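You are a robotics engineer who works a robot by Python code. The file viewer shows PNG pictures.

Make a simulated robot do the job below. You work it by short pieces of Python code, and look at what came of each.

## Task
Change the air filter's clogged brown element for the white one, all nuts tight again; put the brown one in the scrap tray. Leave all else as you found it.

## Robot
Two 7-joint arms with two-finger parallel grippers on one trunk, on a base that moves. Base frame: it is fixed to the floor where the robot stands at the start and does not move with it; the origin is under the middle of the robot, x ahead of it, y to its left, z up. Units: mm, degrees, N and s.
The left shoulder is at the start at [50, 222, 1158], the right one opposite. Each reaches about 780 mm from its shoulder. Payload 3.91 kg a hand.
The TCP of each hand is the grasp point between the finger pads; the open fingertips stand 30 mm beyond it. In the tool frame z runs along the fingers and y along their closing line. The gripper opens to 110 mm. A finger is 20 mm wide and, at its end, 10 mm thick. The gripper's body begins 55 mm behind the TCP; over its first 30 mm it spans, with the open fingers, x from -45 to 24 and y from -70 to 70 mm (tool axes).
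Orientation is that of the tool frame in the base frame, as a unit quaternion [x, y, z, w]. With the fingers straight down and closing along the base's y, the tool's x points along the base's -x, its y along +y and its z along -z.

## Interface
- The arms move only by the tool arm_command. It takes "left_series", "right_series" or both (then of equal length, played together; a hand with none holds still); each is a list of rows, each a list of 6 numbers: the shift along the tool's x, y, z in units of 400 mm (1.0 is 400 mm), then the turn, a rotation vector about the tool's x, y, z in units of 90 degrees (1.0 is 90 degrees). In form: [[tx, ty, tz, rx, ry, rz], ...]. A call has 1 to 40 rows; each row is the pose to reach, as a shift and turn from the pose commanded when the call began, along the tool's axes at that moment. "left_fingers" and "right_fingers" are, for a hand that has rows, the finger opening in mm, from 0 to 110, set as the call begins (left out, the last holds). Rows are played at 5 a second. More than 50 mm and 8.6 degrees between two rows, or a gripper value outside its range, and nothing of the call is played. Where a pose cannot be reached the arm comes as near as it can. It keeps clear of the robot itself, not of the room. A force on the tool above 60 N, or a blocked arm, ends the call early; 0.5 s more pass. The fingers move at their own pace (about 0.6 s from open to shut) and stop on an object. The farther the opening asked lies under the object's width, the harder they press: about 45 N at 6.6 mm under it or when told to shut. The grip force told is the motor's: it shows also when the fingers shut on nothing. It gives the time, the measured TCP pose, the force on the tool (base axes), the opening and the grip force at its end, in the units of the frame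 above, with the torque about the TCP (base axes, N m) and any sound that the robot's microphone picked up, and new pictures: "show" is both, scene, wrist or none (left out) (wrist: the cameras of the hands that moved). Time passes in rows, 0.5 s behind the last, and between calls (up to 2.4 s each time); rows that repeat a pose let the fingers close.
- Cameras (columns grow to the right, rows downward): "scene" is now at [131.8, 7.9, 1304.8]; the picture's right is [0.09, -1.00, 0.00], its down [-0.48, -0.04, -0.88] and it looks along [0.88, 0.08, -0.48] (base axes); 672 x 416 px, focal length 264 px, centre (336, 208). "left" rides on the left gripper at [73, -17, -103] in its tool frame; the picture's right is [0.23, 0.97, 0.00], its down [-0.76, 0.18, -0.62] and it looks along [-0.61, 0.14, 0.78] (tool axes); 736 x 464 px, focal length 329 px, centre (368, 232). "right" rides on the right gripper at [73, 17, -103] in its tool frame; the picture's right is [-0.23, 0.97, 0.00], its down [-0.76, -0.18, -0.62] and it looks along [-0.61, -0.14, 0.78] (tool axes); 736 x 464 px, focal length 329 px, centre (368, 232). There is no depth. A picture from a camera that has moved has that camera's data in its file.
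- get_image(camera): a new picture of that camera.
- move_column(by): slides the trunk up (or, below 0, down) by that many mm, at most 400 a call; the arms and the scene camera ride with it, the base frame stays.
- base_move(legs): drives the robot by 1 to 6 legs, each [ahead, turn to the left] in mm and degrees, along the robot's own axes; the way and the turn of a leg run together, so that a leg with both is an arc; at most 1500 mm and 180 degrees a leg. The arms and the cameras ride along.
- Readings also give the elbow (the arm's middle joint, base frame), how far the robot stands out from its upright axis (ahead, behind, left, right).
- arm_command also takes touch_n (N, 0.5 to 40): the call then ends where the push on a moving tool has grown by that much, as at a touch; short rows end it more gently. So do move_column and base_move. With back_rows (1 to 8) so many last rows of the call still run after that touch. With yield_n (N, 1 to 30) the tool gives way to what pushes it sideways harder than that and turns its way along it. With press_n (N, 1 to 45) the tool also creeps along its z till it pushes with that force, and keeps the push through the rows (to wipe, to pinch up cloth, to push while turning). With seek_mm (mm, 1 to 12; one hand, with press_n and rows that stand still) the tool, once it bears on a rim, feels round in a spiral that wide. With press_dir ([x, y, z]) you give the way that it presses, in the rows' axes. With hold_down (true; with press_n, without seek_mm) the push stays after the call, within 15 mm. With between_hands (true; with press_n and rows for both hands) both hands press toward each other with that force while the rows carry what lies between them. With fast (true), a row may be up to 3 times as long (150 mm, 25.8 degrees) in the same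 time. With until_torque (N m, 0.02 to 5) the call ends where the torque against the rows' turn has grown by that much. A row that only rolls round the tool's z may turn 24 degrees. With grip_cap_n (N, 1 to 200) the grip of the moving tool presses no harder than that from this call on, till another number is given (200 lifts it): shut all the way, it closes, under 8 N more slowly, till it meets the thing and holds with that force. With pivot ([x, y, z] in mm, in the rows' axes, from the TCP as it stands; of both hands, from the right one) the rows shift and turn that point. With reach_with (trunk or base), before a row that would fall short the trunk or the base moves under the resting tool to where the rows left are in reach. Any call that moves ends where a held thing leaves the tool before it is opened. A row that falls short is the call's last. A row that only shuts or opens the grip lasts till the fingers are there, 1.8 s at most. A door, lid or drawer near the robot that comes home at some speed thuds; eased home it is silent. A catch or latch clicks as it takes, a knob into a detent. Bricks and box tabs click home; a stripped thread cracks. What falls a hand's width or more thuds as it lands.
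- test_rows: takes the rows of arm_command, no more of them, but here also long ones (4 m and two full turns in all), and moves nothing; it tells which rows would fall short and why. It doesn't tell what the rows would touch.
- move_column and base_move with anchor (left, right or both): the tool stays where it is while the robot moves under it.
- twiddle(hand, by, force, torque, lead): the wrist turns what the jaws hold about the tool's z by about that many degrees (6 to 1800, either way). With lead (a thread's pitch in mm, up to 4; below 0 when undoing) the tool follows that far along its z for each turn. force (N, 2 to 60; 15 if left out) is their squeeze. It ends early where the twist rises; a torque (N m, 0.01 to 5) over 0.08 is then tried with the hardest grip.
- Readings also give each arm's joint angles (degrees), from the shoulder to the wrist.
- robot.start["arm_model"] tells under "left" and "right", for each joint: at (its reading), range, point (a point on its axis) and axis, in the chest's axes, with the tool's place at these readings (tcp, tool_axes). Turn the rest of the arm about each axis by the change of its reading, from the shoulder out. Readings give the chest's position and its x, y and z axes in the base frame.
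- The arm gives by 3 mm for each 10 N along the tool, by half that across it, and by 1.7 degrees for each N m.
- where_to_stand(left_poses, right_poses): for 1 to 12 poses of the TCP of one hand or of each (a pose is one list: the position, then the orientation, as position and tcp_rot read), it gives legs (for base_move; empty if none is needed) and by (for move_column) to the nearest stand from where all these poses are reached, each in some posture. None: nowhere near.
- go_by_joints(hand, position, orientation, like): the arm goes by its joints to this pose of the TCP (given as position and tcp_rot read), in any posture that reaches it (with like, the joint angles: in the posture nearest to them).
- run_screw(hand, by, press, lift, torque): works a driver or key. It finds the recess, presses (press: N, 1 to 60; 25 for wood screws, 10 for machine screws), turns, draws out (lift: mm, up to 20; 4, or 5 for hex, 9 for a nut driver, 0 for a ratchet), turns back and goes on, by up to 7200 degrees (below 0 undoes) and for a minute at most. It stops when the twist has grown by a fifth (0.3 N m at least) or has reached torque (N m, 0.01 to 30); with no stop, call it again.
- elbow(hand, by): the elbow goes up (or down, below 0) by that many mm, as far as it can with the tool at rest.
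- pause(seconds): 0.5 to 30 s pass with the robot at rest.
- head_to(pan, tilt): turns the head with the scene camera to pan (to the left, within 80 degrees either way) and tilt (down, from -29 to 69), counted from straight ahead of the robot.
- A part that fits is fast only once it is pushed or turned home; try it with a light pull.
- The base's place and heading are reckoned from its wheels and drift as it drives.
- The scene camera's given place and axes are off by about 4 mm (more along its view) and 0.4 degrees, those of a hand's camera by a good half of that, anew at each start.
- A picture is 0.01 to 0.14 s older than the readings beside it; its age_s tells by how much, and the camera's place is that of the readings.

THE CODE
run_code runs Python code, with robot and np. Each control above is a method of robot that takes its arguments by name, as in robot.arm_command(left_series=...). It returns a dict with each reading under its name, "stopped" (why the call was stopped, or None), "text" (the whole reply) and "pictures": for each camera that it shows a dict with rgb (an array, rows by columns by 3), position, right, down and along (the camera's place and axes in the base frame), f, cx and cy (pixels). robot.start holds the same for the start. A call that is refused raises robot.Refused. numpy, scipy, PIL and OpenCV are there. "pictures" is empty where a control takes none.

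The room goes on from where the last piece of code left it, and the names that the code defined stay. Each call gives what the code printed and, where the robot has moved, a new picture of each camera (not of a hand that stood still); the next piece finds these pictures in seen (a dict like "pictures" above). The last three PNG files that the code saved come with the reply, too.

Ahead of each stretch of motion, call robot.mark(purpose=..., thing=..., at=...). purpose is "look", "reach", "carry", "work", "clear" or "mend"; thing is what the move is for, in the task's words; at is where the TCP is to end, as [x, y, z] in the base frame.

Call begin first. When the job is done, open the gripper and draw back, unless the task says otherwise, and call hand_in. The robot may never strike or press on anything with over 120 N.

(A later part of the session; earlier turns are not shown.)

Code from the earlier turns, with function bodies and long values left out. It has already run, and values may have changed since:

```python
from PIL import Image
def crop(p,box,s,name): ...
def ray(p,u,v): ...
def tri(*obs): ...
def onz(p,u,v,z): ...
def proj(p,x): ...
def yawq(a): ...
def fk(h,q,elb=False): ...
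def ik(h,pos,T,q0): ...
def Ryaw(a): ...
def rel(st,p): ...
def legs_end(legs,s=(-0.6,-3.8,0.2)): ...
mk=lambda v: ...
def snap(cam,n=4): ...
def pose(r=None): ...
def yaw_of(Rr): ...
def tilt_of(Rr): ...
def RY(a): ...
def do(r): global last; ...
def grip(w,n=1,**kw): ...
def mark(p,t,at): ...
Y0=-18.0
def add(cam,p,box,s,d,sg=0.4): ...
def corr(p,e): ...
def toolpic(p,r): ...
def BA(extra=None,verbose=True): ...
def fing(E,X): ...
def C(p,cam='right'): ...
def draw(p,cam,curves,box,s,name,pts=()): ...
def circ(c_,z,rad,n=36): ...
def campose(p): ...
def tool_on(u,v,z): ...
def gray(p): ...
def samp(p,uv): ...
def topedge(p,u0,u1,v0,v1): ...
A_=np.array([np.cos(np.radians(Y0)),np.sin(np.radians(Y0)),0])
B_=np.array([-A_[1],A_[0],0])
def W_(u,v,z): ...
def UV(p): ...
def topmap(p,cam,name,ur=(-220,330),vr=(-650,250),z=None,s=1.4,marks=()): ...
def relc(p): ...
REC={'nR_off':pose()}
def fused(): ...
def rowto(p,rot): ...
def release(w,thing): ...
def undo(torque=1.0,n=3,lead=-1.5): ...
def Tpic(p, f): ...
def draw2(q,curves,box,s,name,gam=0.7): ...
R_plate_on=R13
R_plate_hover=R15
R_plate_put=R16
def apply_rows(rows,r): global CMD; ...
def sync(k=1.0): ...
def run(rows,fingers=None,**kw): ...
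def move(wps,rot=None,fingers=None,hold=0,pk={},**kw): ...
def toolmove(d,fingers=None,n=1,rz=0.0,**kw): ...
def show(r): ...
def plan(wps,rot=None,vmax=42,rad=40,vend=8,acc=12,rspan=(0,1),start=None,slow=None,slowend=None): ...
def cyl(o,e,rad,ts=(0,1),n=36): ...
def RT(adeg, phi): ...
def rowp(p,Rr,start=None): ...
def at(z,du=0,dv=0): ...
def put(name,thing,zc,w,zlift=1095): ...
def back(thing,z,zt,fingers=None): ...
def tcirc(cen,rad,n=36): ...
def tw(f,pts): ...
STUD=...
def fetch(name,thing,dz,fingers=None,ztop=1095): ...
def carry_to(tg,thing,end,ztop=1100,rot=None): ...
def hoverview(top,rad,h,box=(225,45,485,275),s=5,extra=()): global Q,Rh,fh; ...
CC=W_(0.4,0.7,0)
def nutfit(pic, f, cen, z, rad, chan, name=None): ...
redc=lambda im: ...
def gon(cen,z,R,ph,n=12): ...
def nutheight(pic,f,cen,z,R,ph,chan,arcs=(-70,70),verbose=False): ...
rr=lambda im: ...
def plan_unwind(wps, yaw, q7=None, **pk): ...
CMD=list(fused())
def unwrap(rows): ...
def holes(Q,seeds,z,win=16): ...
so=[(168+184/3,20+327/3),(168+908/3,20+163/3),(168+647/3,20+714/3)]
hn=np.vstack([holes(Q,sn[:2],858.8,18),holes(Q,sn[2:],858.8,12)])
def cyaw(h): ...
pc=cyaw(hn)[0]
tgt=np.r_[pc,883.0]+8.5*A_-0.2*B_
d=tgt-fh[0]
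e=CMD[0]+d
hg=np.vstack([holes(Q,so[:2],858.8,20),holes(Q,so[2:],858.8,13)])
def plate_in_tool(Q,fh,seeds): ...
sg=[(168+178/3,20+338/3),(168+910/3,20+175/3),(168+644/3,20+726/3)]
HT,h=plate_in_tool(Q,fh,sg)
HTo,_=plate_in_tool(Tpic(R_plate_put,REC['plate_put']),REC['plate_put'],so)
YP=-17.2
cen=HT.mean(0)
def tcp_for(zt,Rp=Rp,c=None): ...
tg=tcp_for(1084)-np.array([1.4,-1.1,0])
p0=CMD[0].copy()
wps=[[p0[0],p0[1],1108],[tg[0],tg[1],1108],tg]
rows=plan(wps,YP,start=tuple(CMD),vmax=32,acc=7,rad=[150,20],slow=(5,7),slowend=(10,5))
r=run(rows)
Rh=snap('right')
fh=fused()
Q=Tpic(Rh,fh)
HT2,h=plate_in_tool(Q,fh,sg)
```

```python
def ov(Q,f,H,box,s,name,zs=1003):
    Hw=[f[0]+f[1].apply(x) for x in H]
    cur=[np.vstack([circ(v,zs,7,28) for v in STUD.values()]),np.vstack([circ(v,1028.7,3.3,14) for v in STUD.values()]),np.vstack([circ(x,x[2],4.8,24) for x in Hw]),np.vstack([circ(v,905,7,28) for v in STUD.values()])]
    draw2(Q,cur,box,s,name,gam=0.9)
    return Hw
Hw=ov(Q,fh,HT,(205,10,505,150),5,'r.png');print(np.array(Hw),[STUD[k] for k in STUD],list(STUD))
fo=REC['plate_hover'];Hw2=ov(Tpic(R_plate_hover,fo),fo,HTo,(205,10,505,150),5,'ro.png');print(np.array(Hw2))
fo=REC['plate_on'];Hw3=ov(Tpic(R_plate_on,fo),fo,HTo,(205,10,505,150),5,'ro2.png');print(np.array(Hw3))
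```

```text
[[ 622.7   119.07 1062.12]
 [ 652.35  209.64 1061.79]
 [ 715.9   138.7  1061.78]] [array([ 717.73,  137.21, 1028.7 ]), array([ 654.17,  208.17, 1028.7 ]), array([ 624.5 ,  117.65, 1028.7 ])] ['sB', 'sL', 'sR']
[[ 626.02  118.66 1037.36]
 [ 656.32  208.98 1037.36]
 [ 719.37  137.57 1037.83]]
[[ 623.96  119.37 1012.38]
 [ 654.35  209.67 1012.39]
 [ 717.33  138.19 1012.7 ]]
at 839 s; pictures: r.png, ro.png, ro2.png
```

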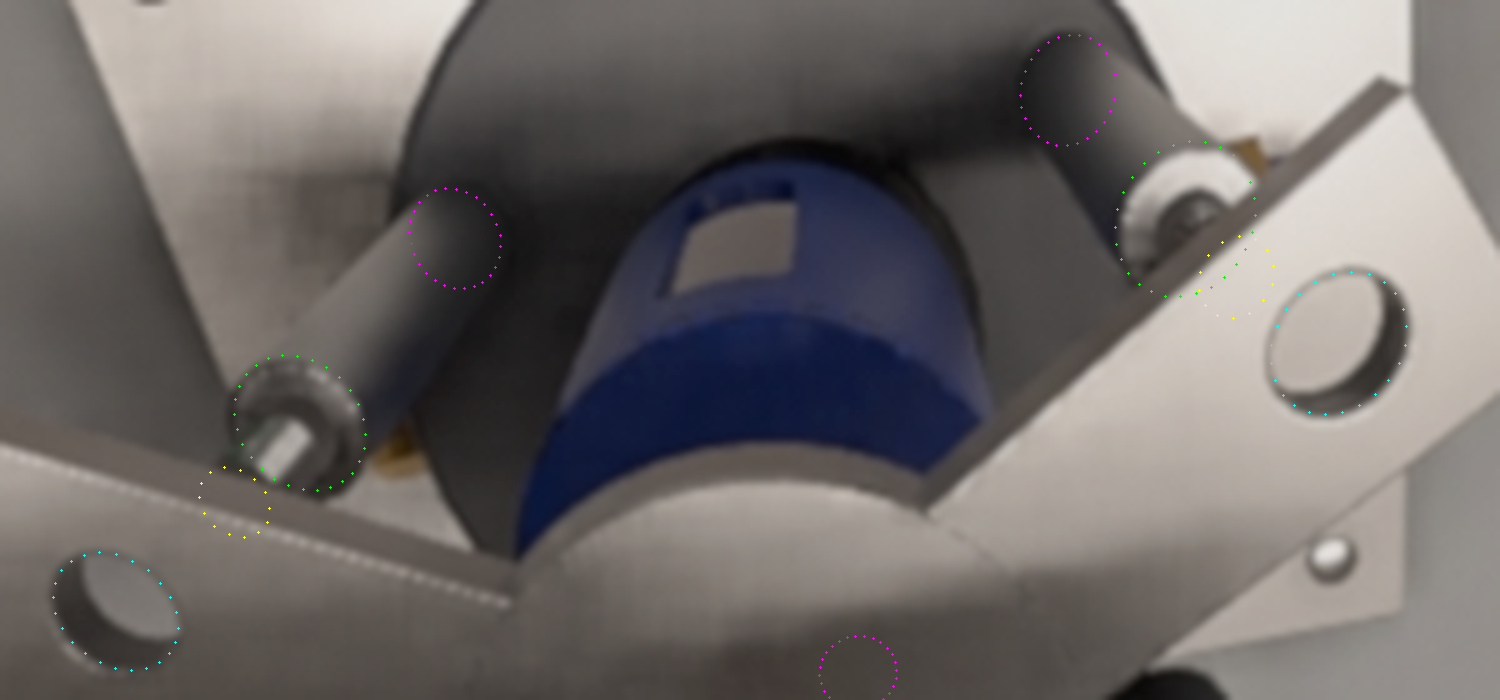

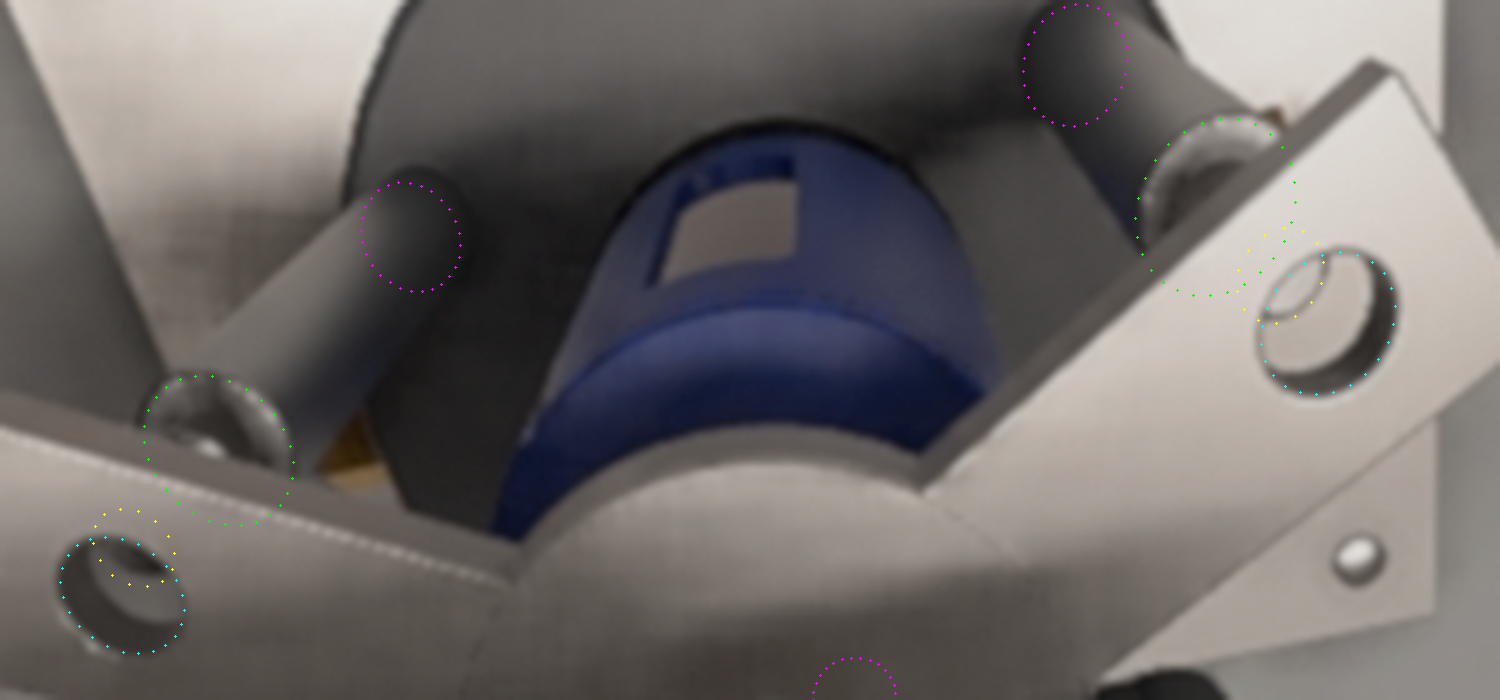

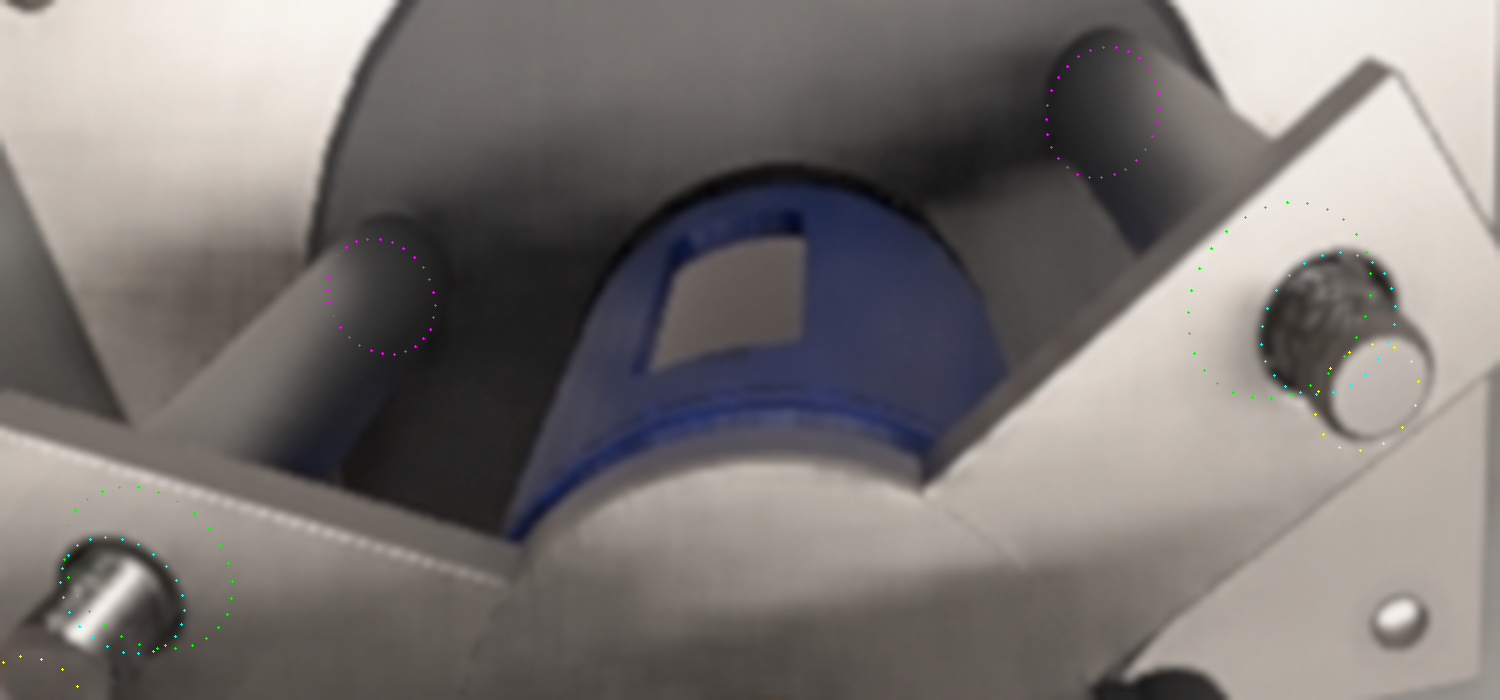

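```python
d=2.5*A_-0.8*B_
e=CMD[0]+d;e[2]=1063.2
r=move([[e[0],e[1],e[2]+6],e],None,pk=dict(vmax=8,rad=3,slowend=(5,3),vend=5))
Rh=snap('right');fh=fused();Q=Tpic(Rh,fh)
Hw=ov(Q,fh,HT,(205,10,505,150),5,'r.png');print(np.array(Hw)-np.array([STUD[k] for k in('sR','sL','sB')]))
ov(Q,fh,HT,(320,140,430,285),6,'r2.png')
S=snap('scene');crop(S,(300,110,420,210),10,'s.png')
```

```text
t 839.7 pos [ 674.1  150.8 1063.9] F [0.2, 1.2, -1.1] T [-0.01, -0.03, 0.03] w 55.0 g 44.8 q7 -98.2 chest [257.2, 224.1, 1159.5]
   fused [ 674.21  150.56 1063.87] uv [ 9.89 -0.29] yaw -16.99 [-0.19 -0.04] | fused-cmd [-0.09 -0.72  0.67] 0.21
[[ 0.61 -1.27 12.56]
 [ 0.52 -1.2  12.22]
 [ 0.56 -1.13 12.29]]
at 840 s; pictures: scene, right, r.png, r2.png, s.png
```

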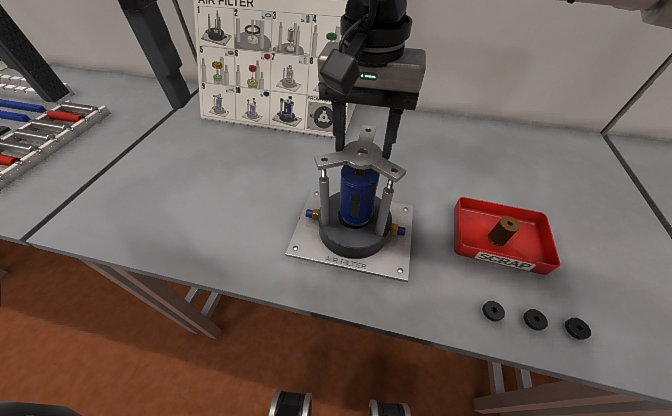

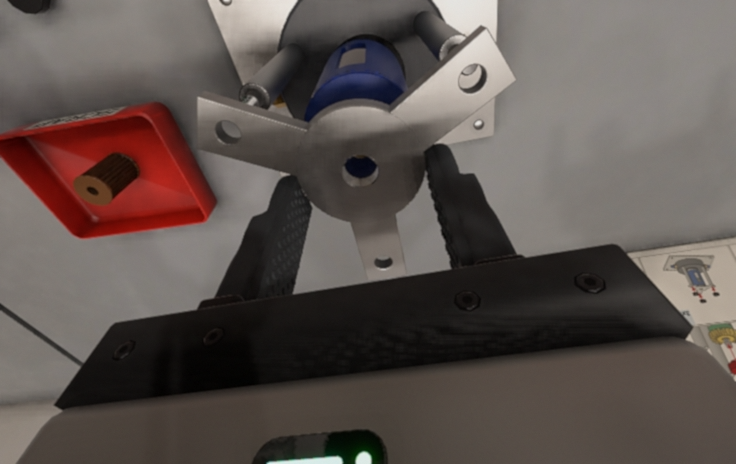

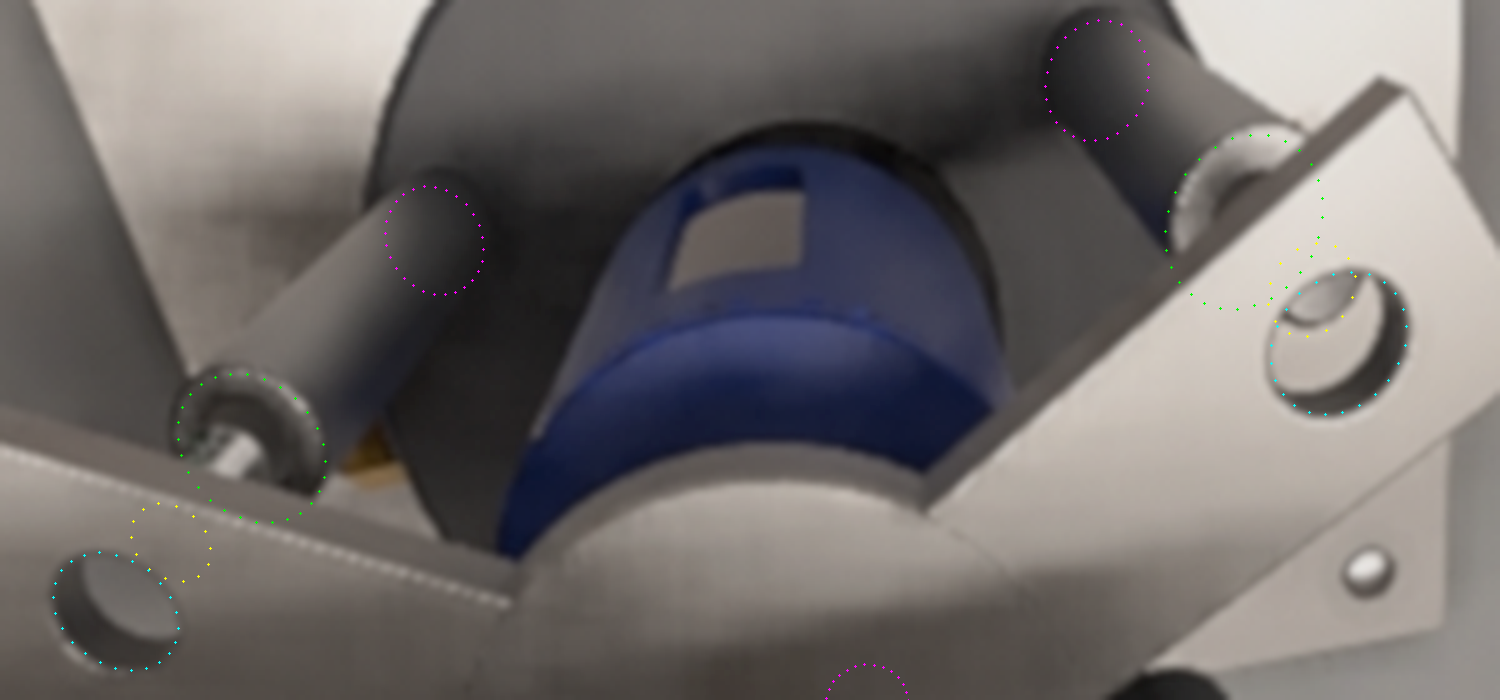

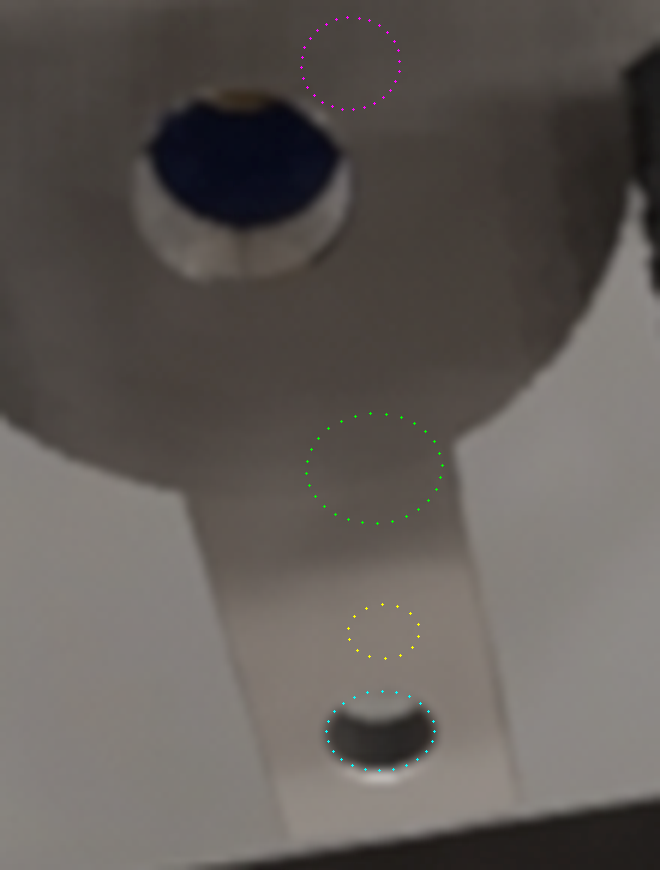

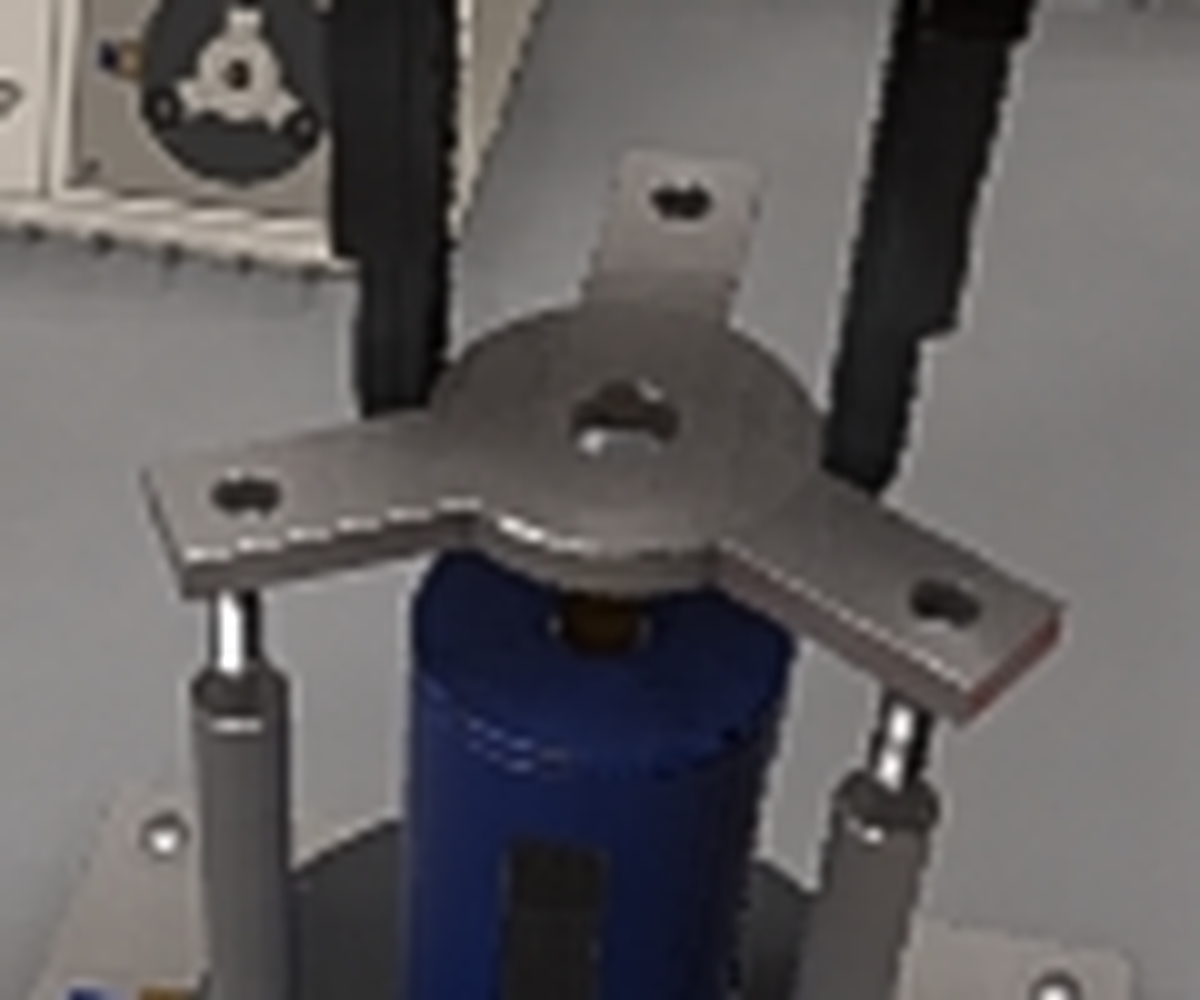

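```python
d=-1.3*A_+1.2*B_
e=CMD[0]+d;e[2]=1053
r=move([[e[0],e[1],1061.5],e],None,pk=dict(vmax=2,rad=0.5,vend=2),touch_n=3)
Rh=snap('right');fh=fused();Q=Tpic(Rh,fh)
Hw=ov(Q,fh,HT,(205,10,505,150),5,'r.png',zs=1004.5);print(np.array(Hw)-np.array([STUD[k] for k in('sR','sL','sB')]))
ov(Q,fh,HT,(320,140,430,285),6,'r2.png',zs=1004.5)
```

```text
t 841.2 pos [ 675.2  151.1 1052.1] F [-0.3, -0.9, -1.4] T [0.0, 0.0, -0.04] w 55.0 g 44.9 q7 -97.6 chest [257.3, 224.1, 1159.5]
   fused [ 674.17  151.81 1052.55] uv [9.47 0.88] yaw -16.98 [-0.22 -0.05] | fused-cmd [ 0.74 -1.02 -0.45] 0.22
[[ 0.56 -0.04  1.26]
 [ 0.46  0.04  0.89]
 [ 0.51  0.12  0.95]]
at 841 s; pictures: scene, right, r.png, r2.png
```

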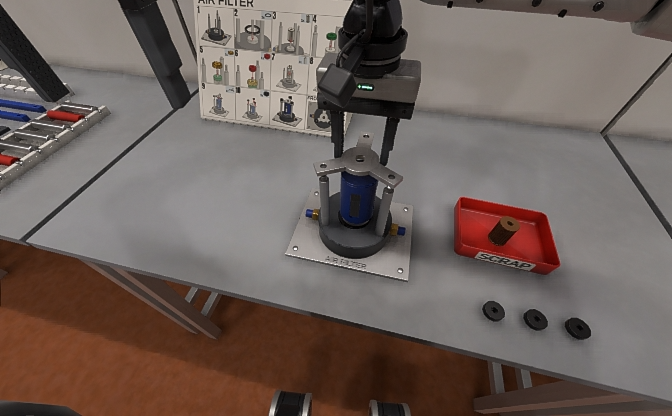

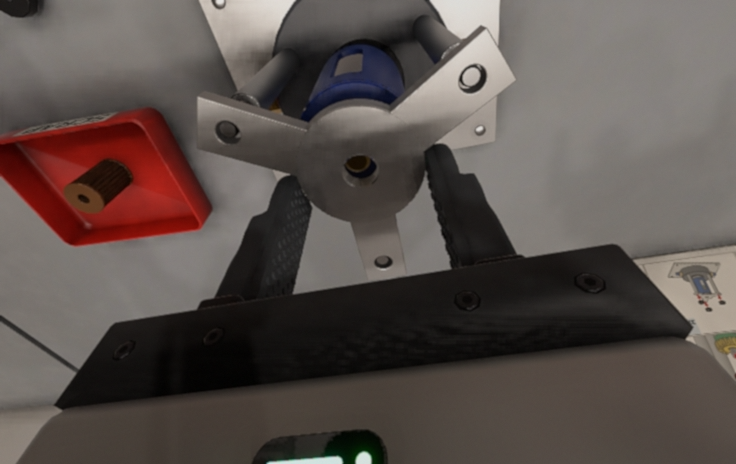

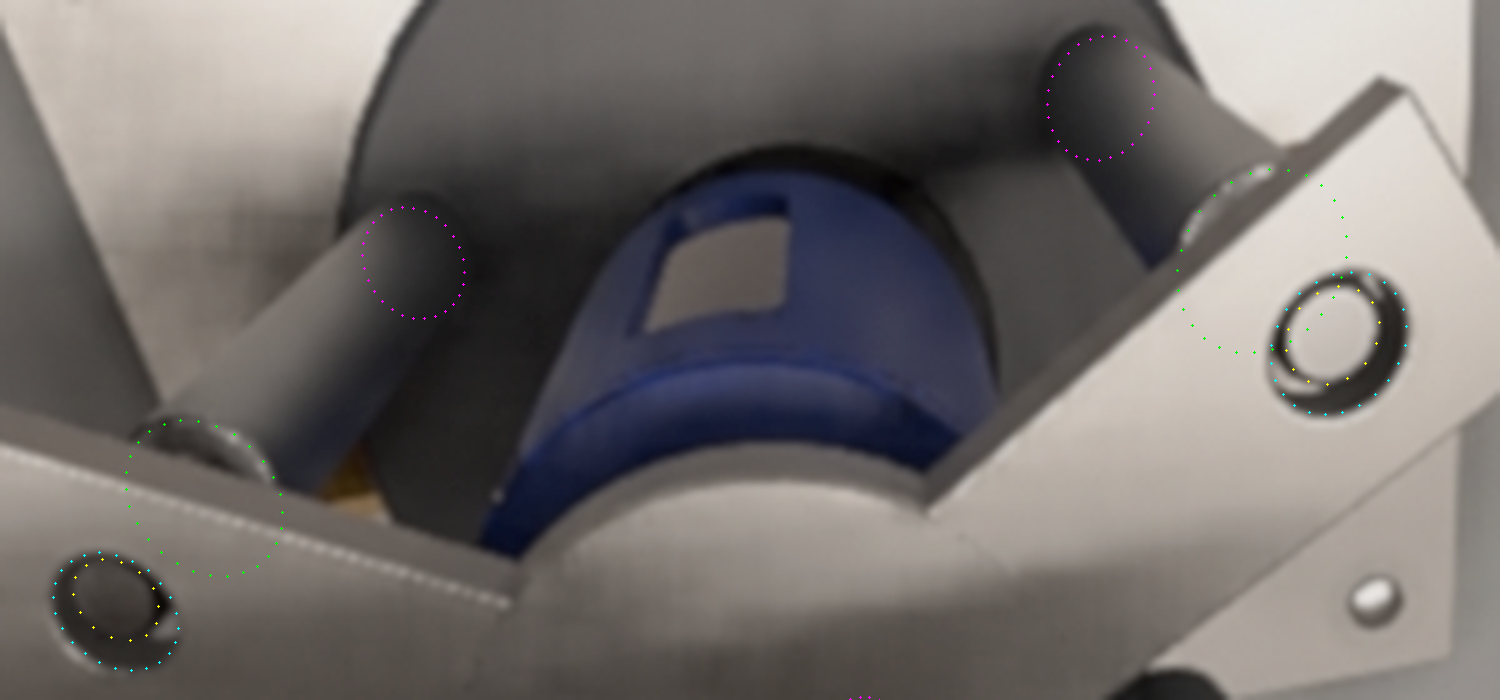

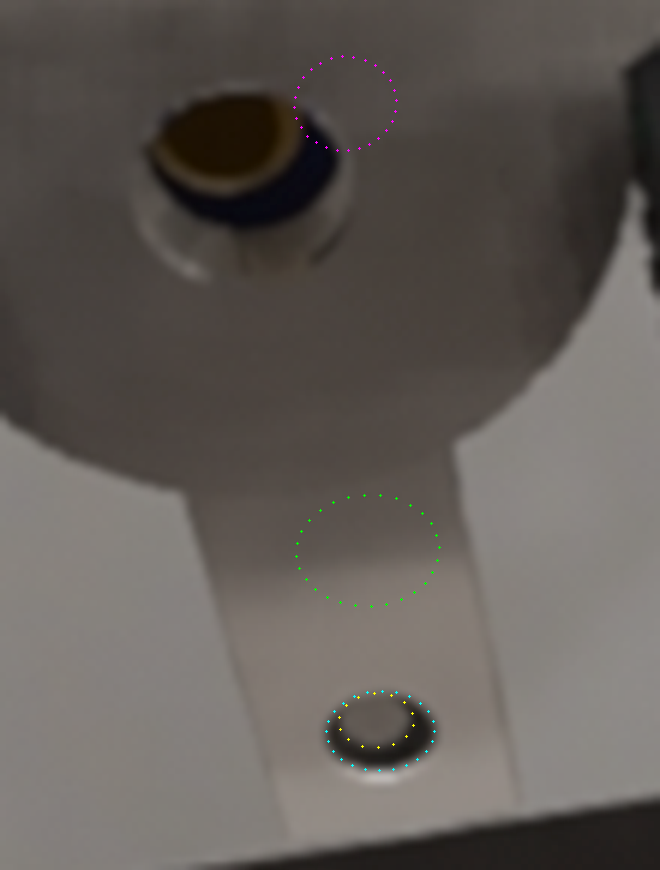

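```python
e=CMD[0]-0.4*A_-0.15*B_;e[2]=1033.5
r=move([e],None,pk=dict(vmax=2.5,vend=2.5),touch_n=4)
Rh=snap('right');fh=fused();Q=Tpic(Rh,fh)
print('plate top',fh[0][2]-22.8)
a=np.asarray(R_plate_on['rgb']).astype(np.uint8);b=np.asarray(Rh['rgb']).astype(np.uint8)
Image.fromarray(np.vstack([a[10:290,180:540],b[10:290,180:540]])).resize((1080,1680),Image.LANCZOS).save('cmp.png')
S=snap('scene');crop(S,(300,120,420,270),7,'s.png')
```

```text
t 843.1 pos [ 672.8  152.7 1042.3] F [-1.1, 0.1, -0.7] T [0.02, -0.01, -0.01] w 55.0 g 45.7 q7 -97.2 chest [257.1, 224.1, 1159.4]
   > stopped in row 7 (right hand): the force on the tool changed by as much as was asked; the commanded pose now lies on the row's line, as far along as the tool got
   fused [ 673.51  152.41 1041.91] uv [8.65 1.24] yaw -17.12 [-0.24 -0.03] | fused-cmd [ 0.32 -0.42  0.01] 0.08
plate top 1019.1117507211331
at 843 s; pictures: scene, right, cmp.png, s.png
```

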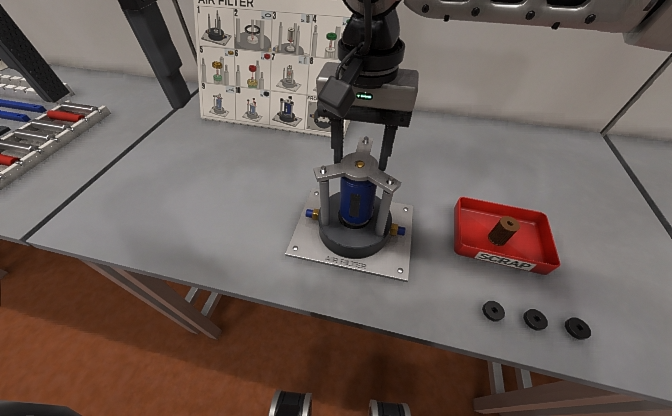

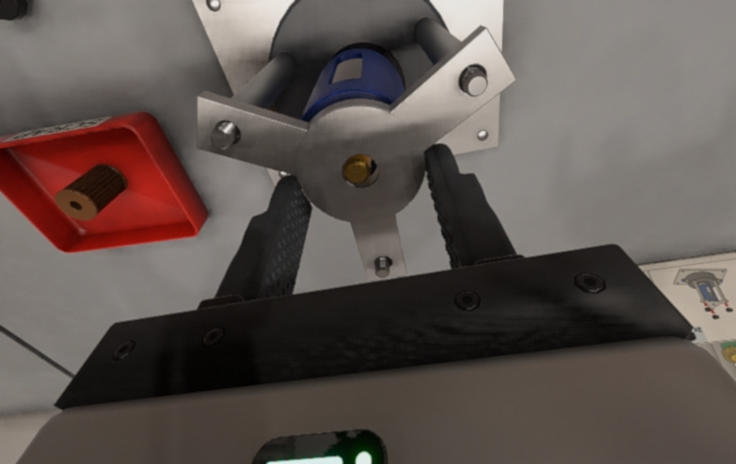

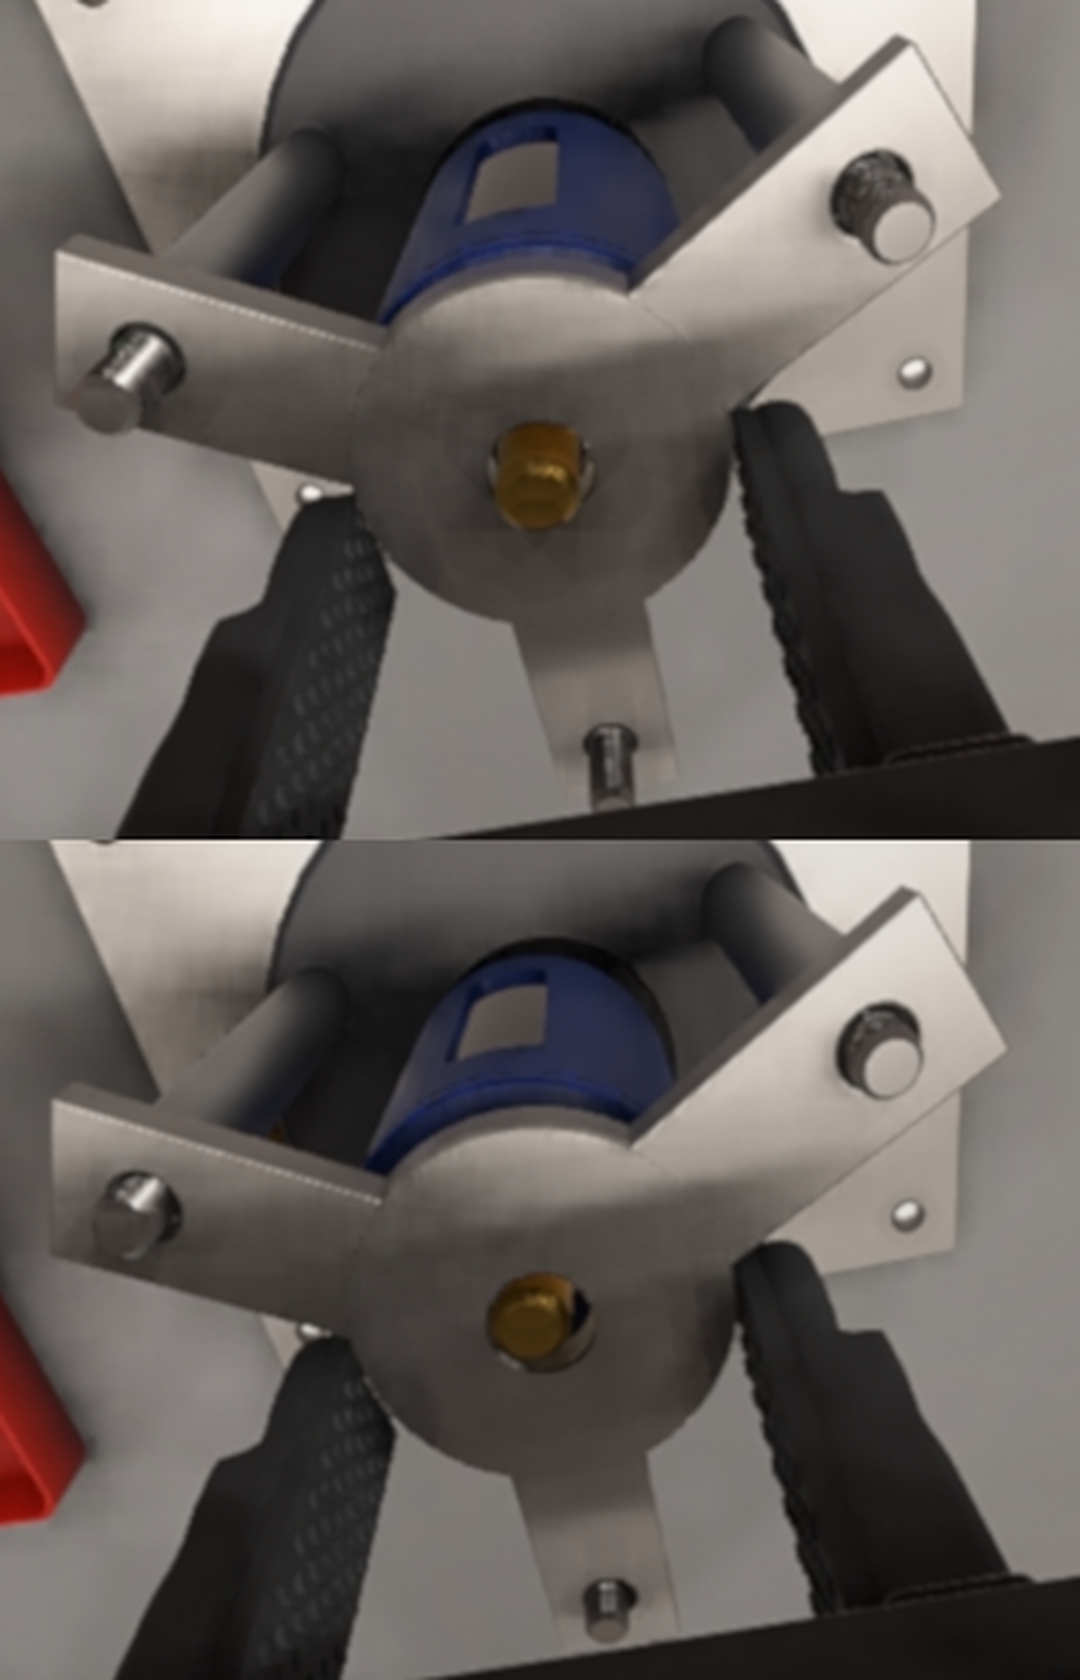

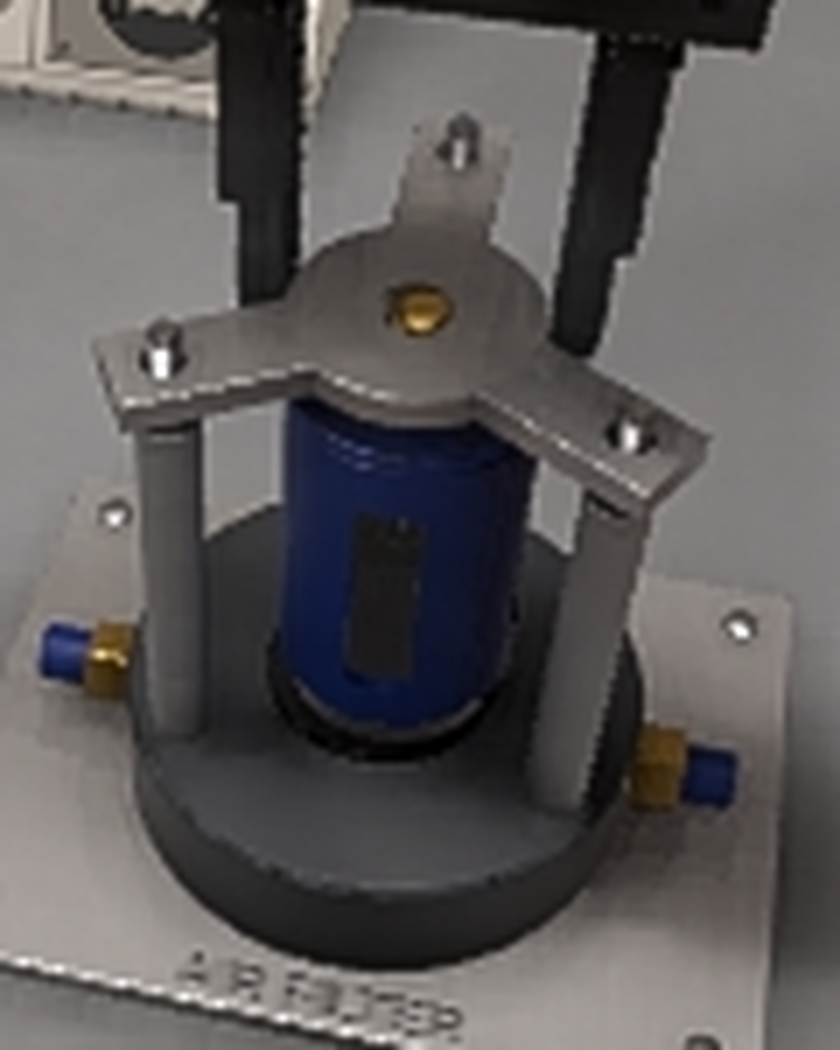

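```python
w1=CMD[0]-0.8*B_+0.1*A_;e=w1.copy();e[2]=1033.0
mark('work','clamp plate',tcp_for(1035.5))
rows=plan([w1],None,start=tuple(CMD),vmax=2,vend=2)
rows2=[list(np.r_[CMD[1].inv().apply((w1+(e-w1)*t)-CMD[0])/400,0,0,0]) for t in np.linspace(0,1,7)]
r=run([[float(x) for x in w] for w in rows2],touch_n=6)
Rh=snap('right');fh=fused();Q=Tpic(Rh,fh)
print('plate top',fh[0][2]-22.8)
a=np.asarray(R_plate_on['rgb']).astype(np.uint8);b=np.asarray(Rh['rgb']).astype(np.uint8)
Image.fromarray(np.vstack([a[10:290,180:540],b[10:290,180:540]])).resize((1080,1680),Image.LANCZOS).save('cmp.png')
S=snap('scene');crop(S,(300,120,420,270),7,'s.png')
```

```text
t 844.8 pos [ 674.1  152.3 1035.3] F [0.7, -0.8, 4.1] T [0.2, -0.04, 0.0] w 55.0 g 45.0 q7 -97.1 chest [256.9, 224.1, 1159.6]
   fused [ 674.06  151.57 1035.38] uv [9.43 0.61] yaw -17.10 [-0.09  0.09] | fused-cmd [ 1.02 -0.46  2.38] 0.10
plate top 1012.5803167465326
at 845 s; pictures: scene, right, cmp.png, s.png
```

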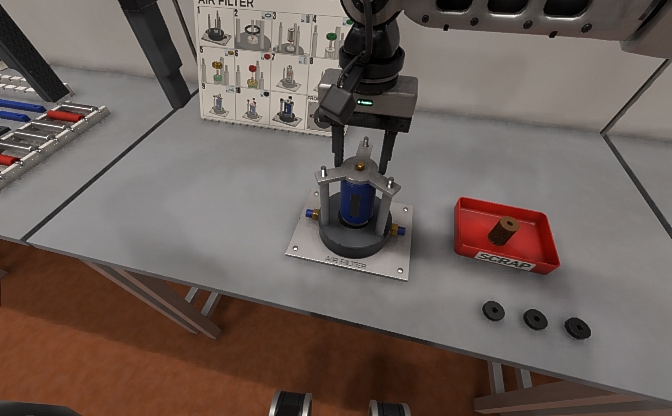

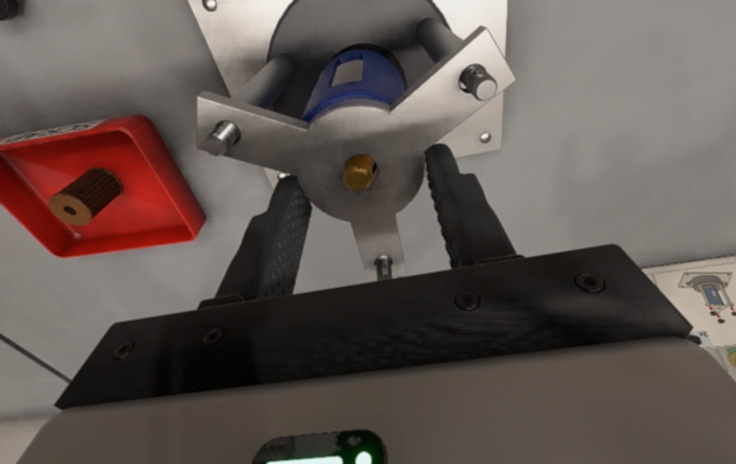

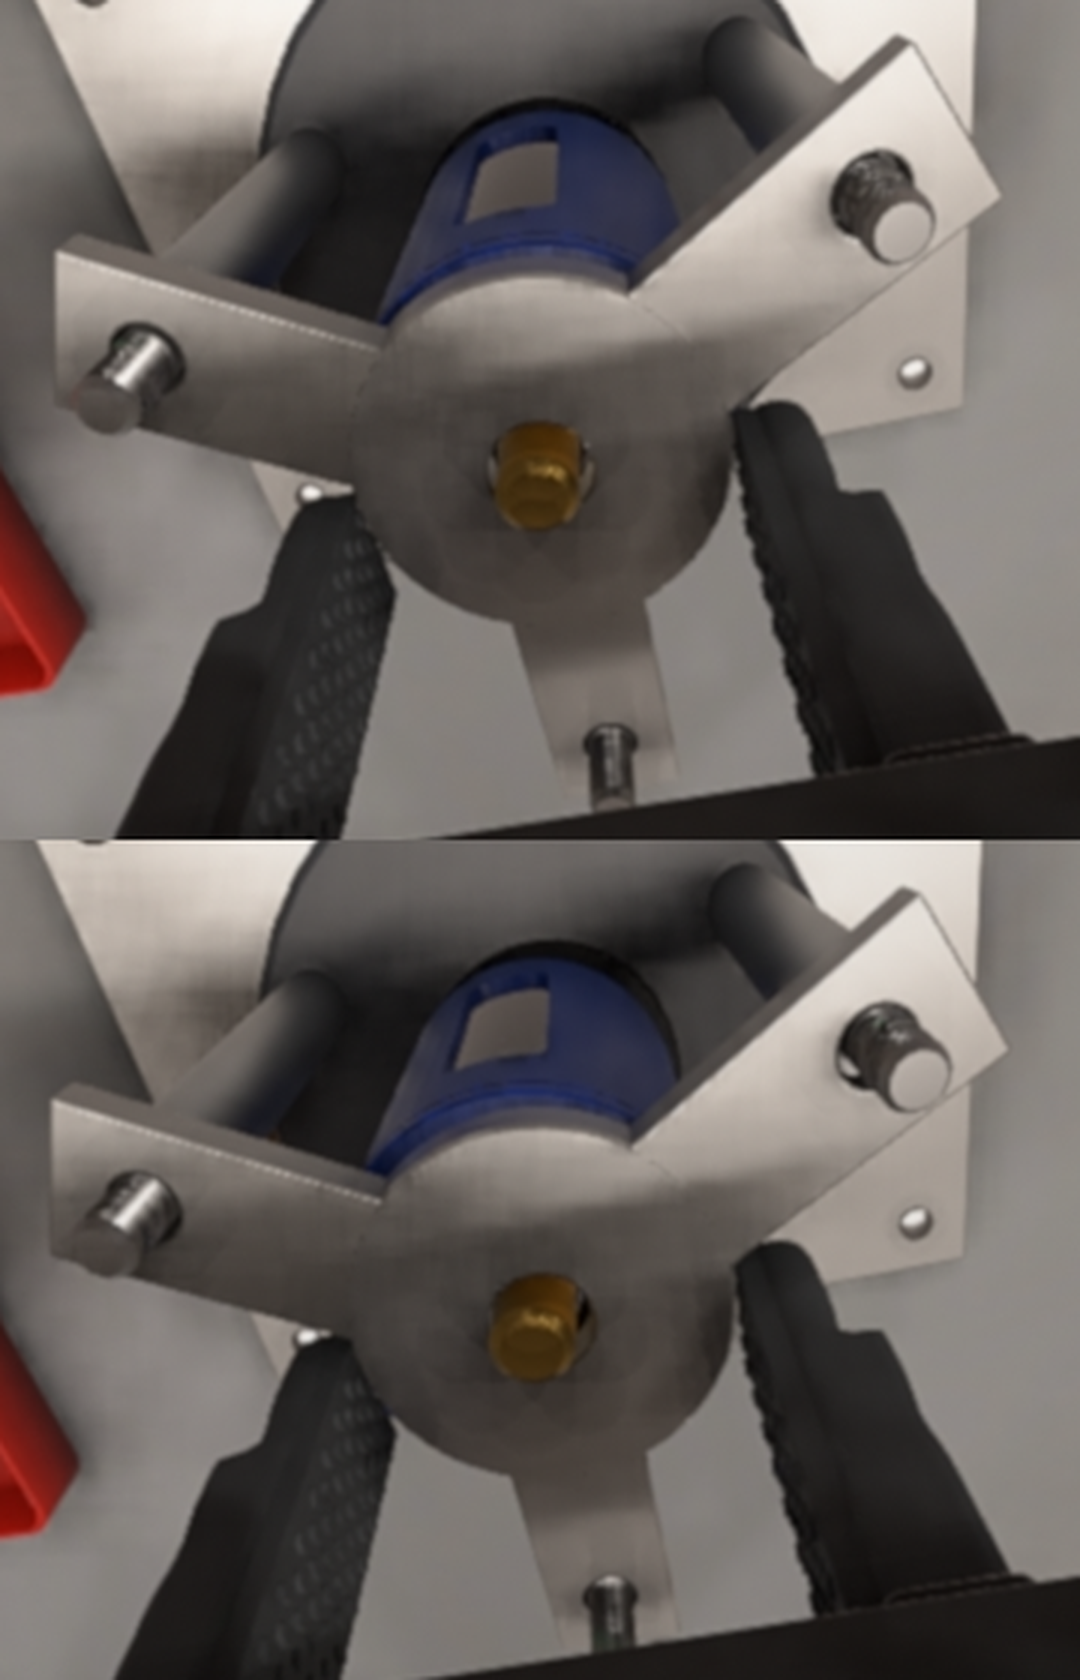

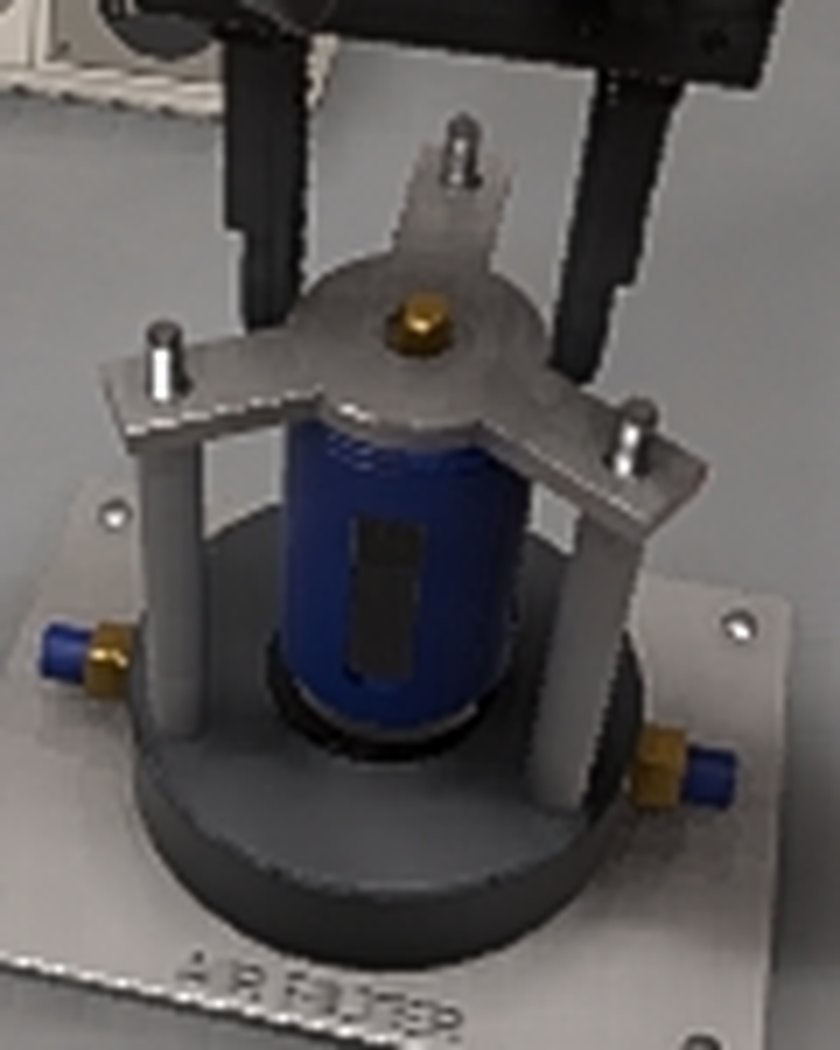

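```python
mark('clear','clamp plate',CMD[0]+[0,0,2])
r=toolmove([0,0,-2.2],fingers=68,n=2)
def fetch_nut(name,ztop=1085,dz=22,fingers=44):
    p0=CMD[0].copy();g=REC[name+'_put'][0];mark('reach','black nut',g)
    return move([[p0[0],p0[1],ztop+5],W_(UV(g)[0]*0.6,-150,ztop-5),[g[0],g[1],985],g+[0,0,dz]],Y0,fingers=fingers,pk=dict(rad=[28,80,70],slowend=(10,8)))
p0=CMD[0].copy();g=REC['nB_put'][0];mark('reach','black nut',g)
wps=[[p0[0],p0[1],1090],W_(UV(g)[0]*0.6,-150,1080),[g[0],g[1],985],g+[0,0,22]]
r=move(wps,Y0,pk=dict(rad=[28,80,70],slowend=(10,8)))
assert not r['stopped']
Rh=snap('right');fh=fused();Q=Tpic(Rh,fh)
draw2(Q,[circ(g,864,14.5,24),circ(g,864,4,12)],(265,60,465,220),6,'r.png',gam=0.7)
S=snap('scene');crop(S,(300,120,420,270),7,'s.png')
```

```text
t 845.5 pos [ 674.1  152.2 1035.2] F [0.6, -0.6, -0.1] T [0.01, 0.03, -0.01] w 68.1 g 0.0 q7 -97.0 chest [257.1, 224.1, 1159.4]
   fused [ 674.06  151.45 1035.23] uv [9.47 0.5 ] yaw -17.11 [-0.09  0.09] | fused-cmd [ 1.02 -0.58  0.03] 0.09
t 849.2 pos [ 457.  -157.5  907.7] F [-0.3, 0.0, -0.4] T [0.0, -0.01, -0.01] w 68.1 g 0.1 q7 -129.4 chest [255.4, 224.6, 1157.2]
   fused [ 456.82 -157.69  907.64] uv [-101.61 -360.64] yaw -17.57 [-0.18  0.11] | fused-cmd [ 1.93 -2.07  1.64] 0.43
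at 849 s; pictures: scene, right, r.png, s.png
```

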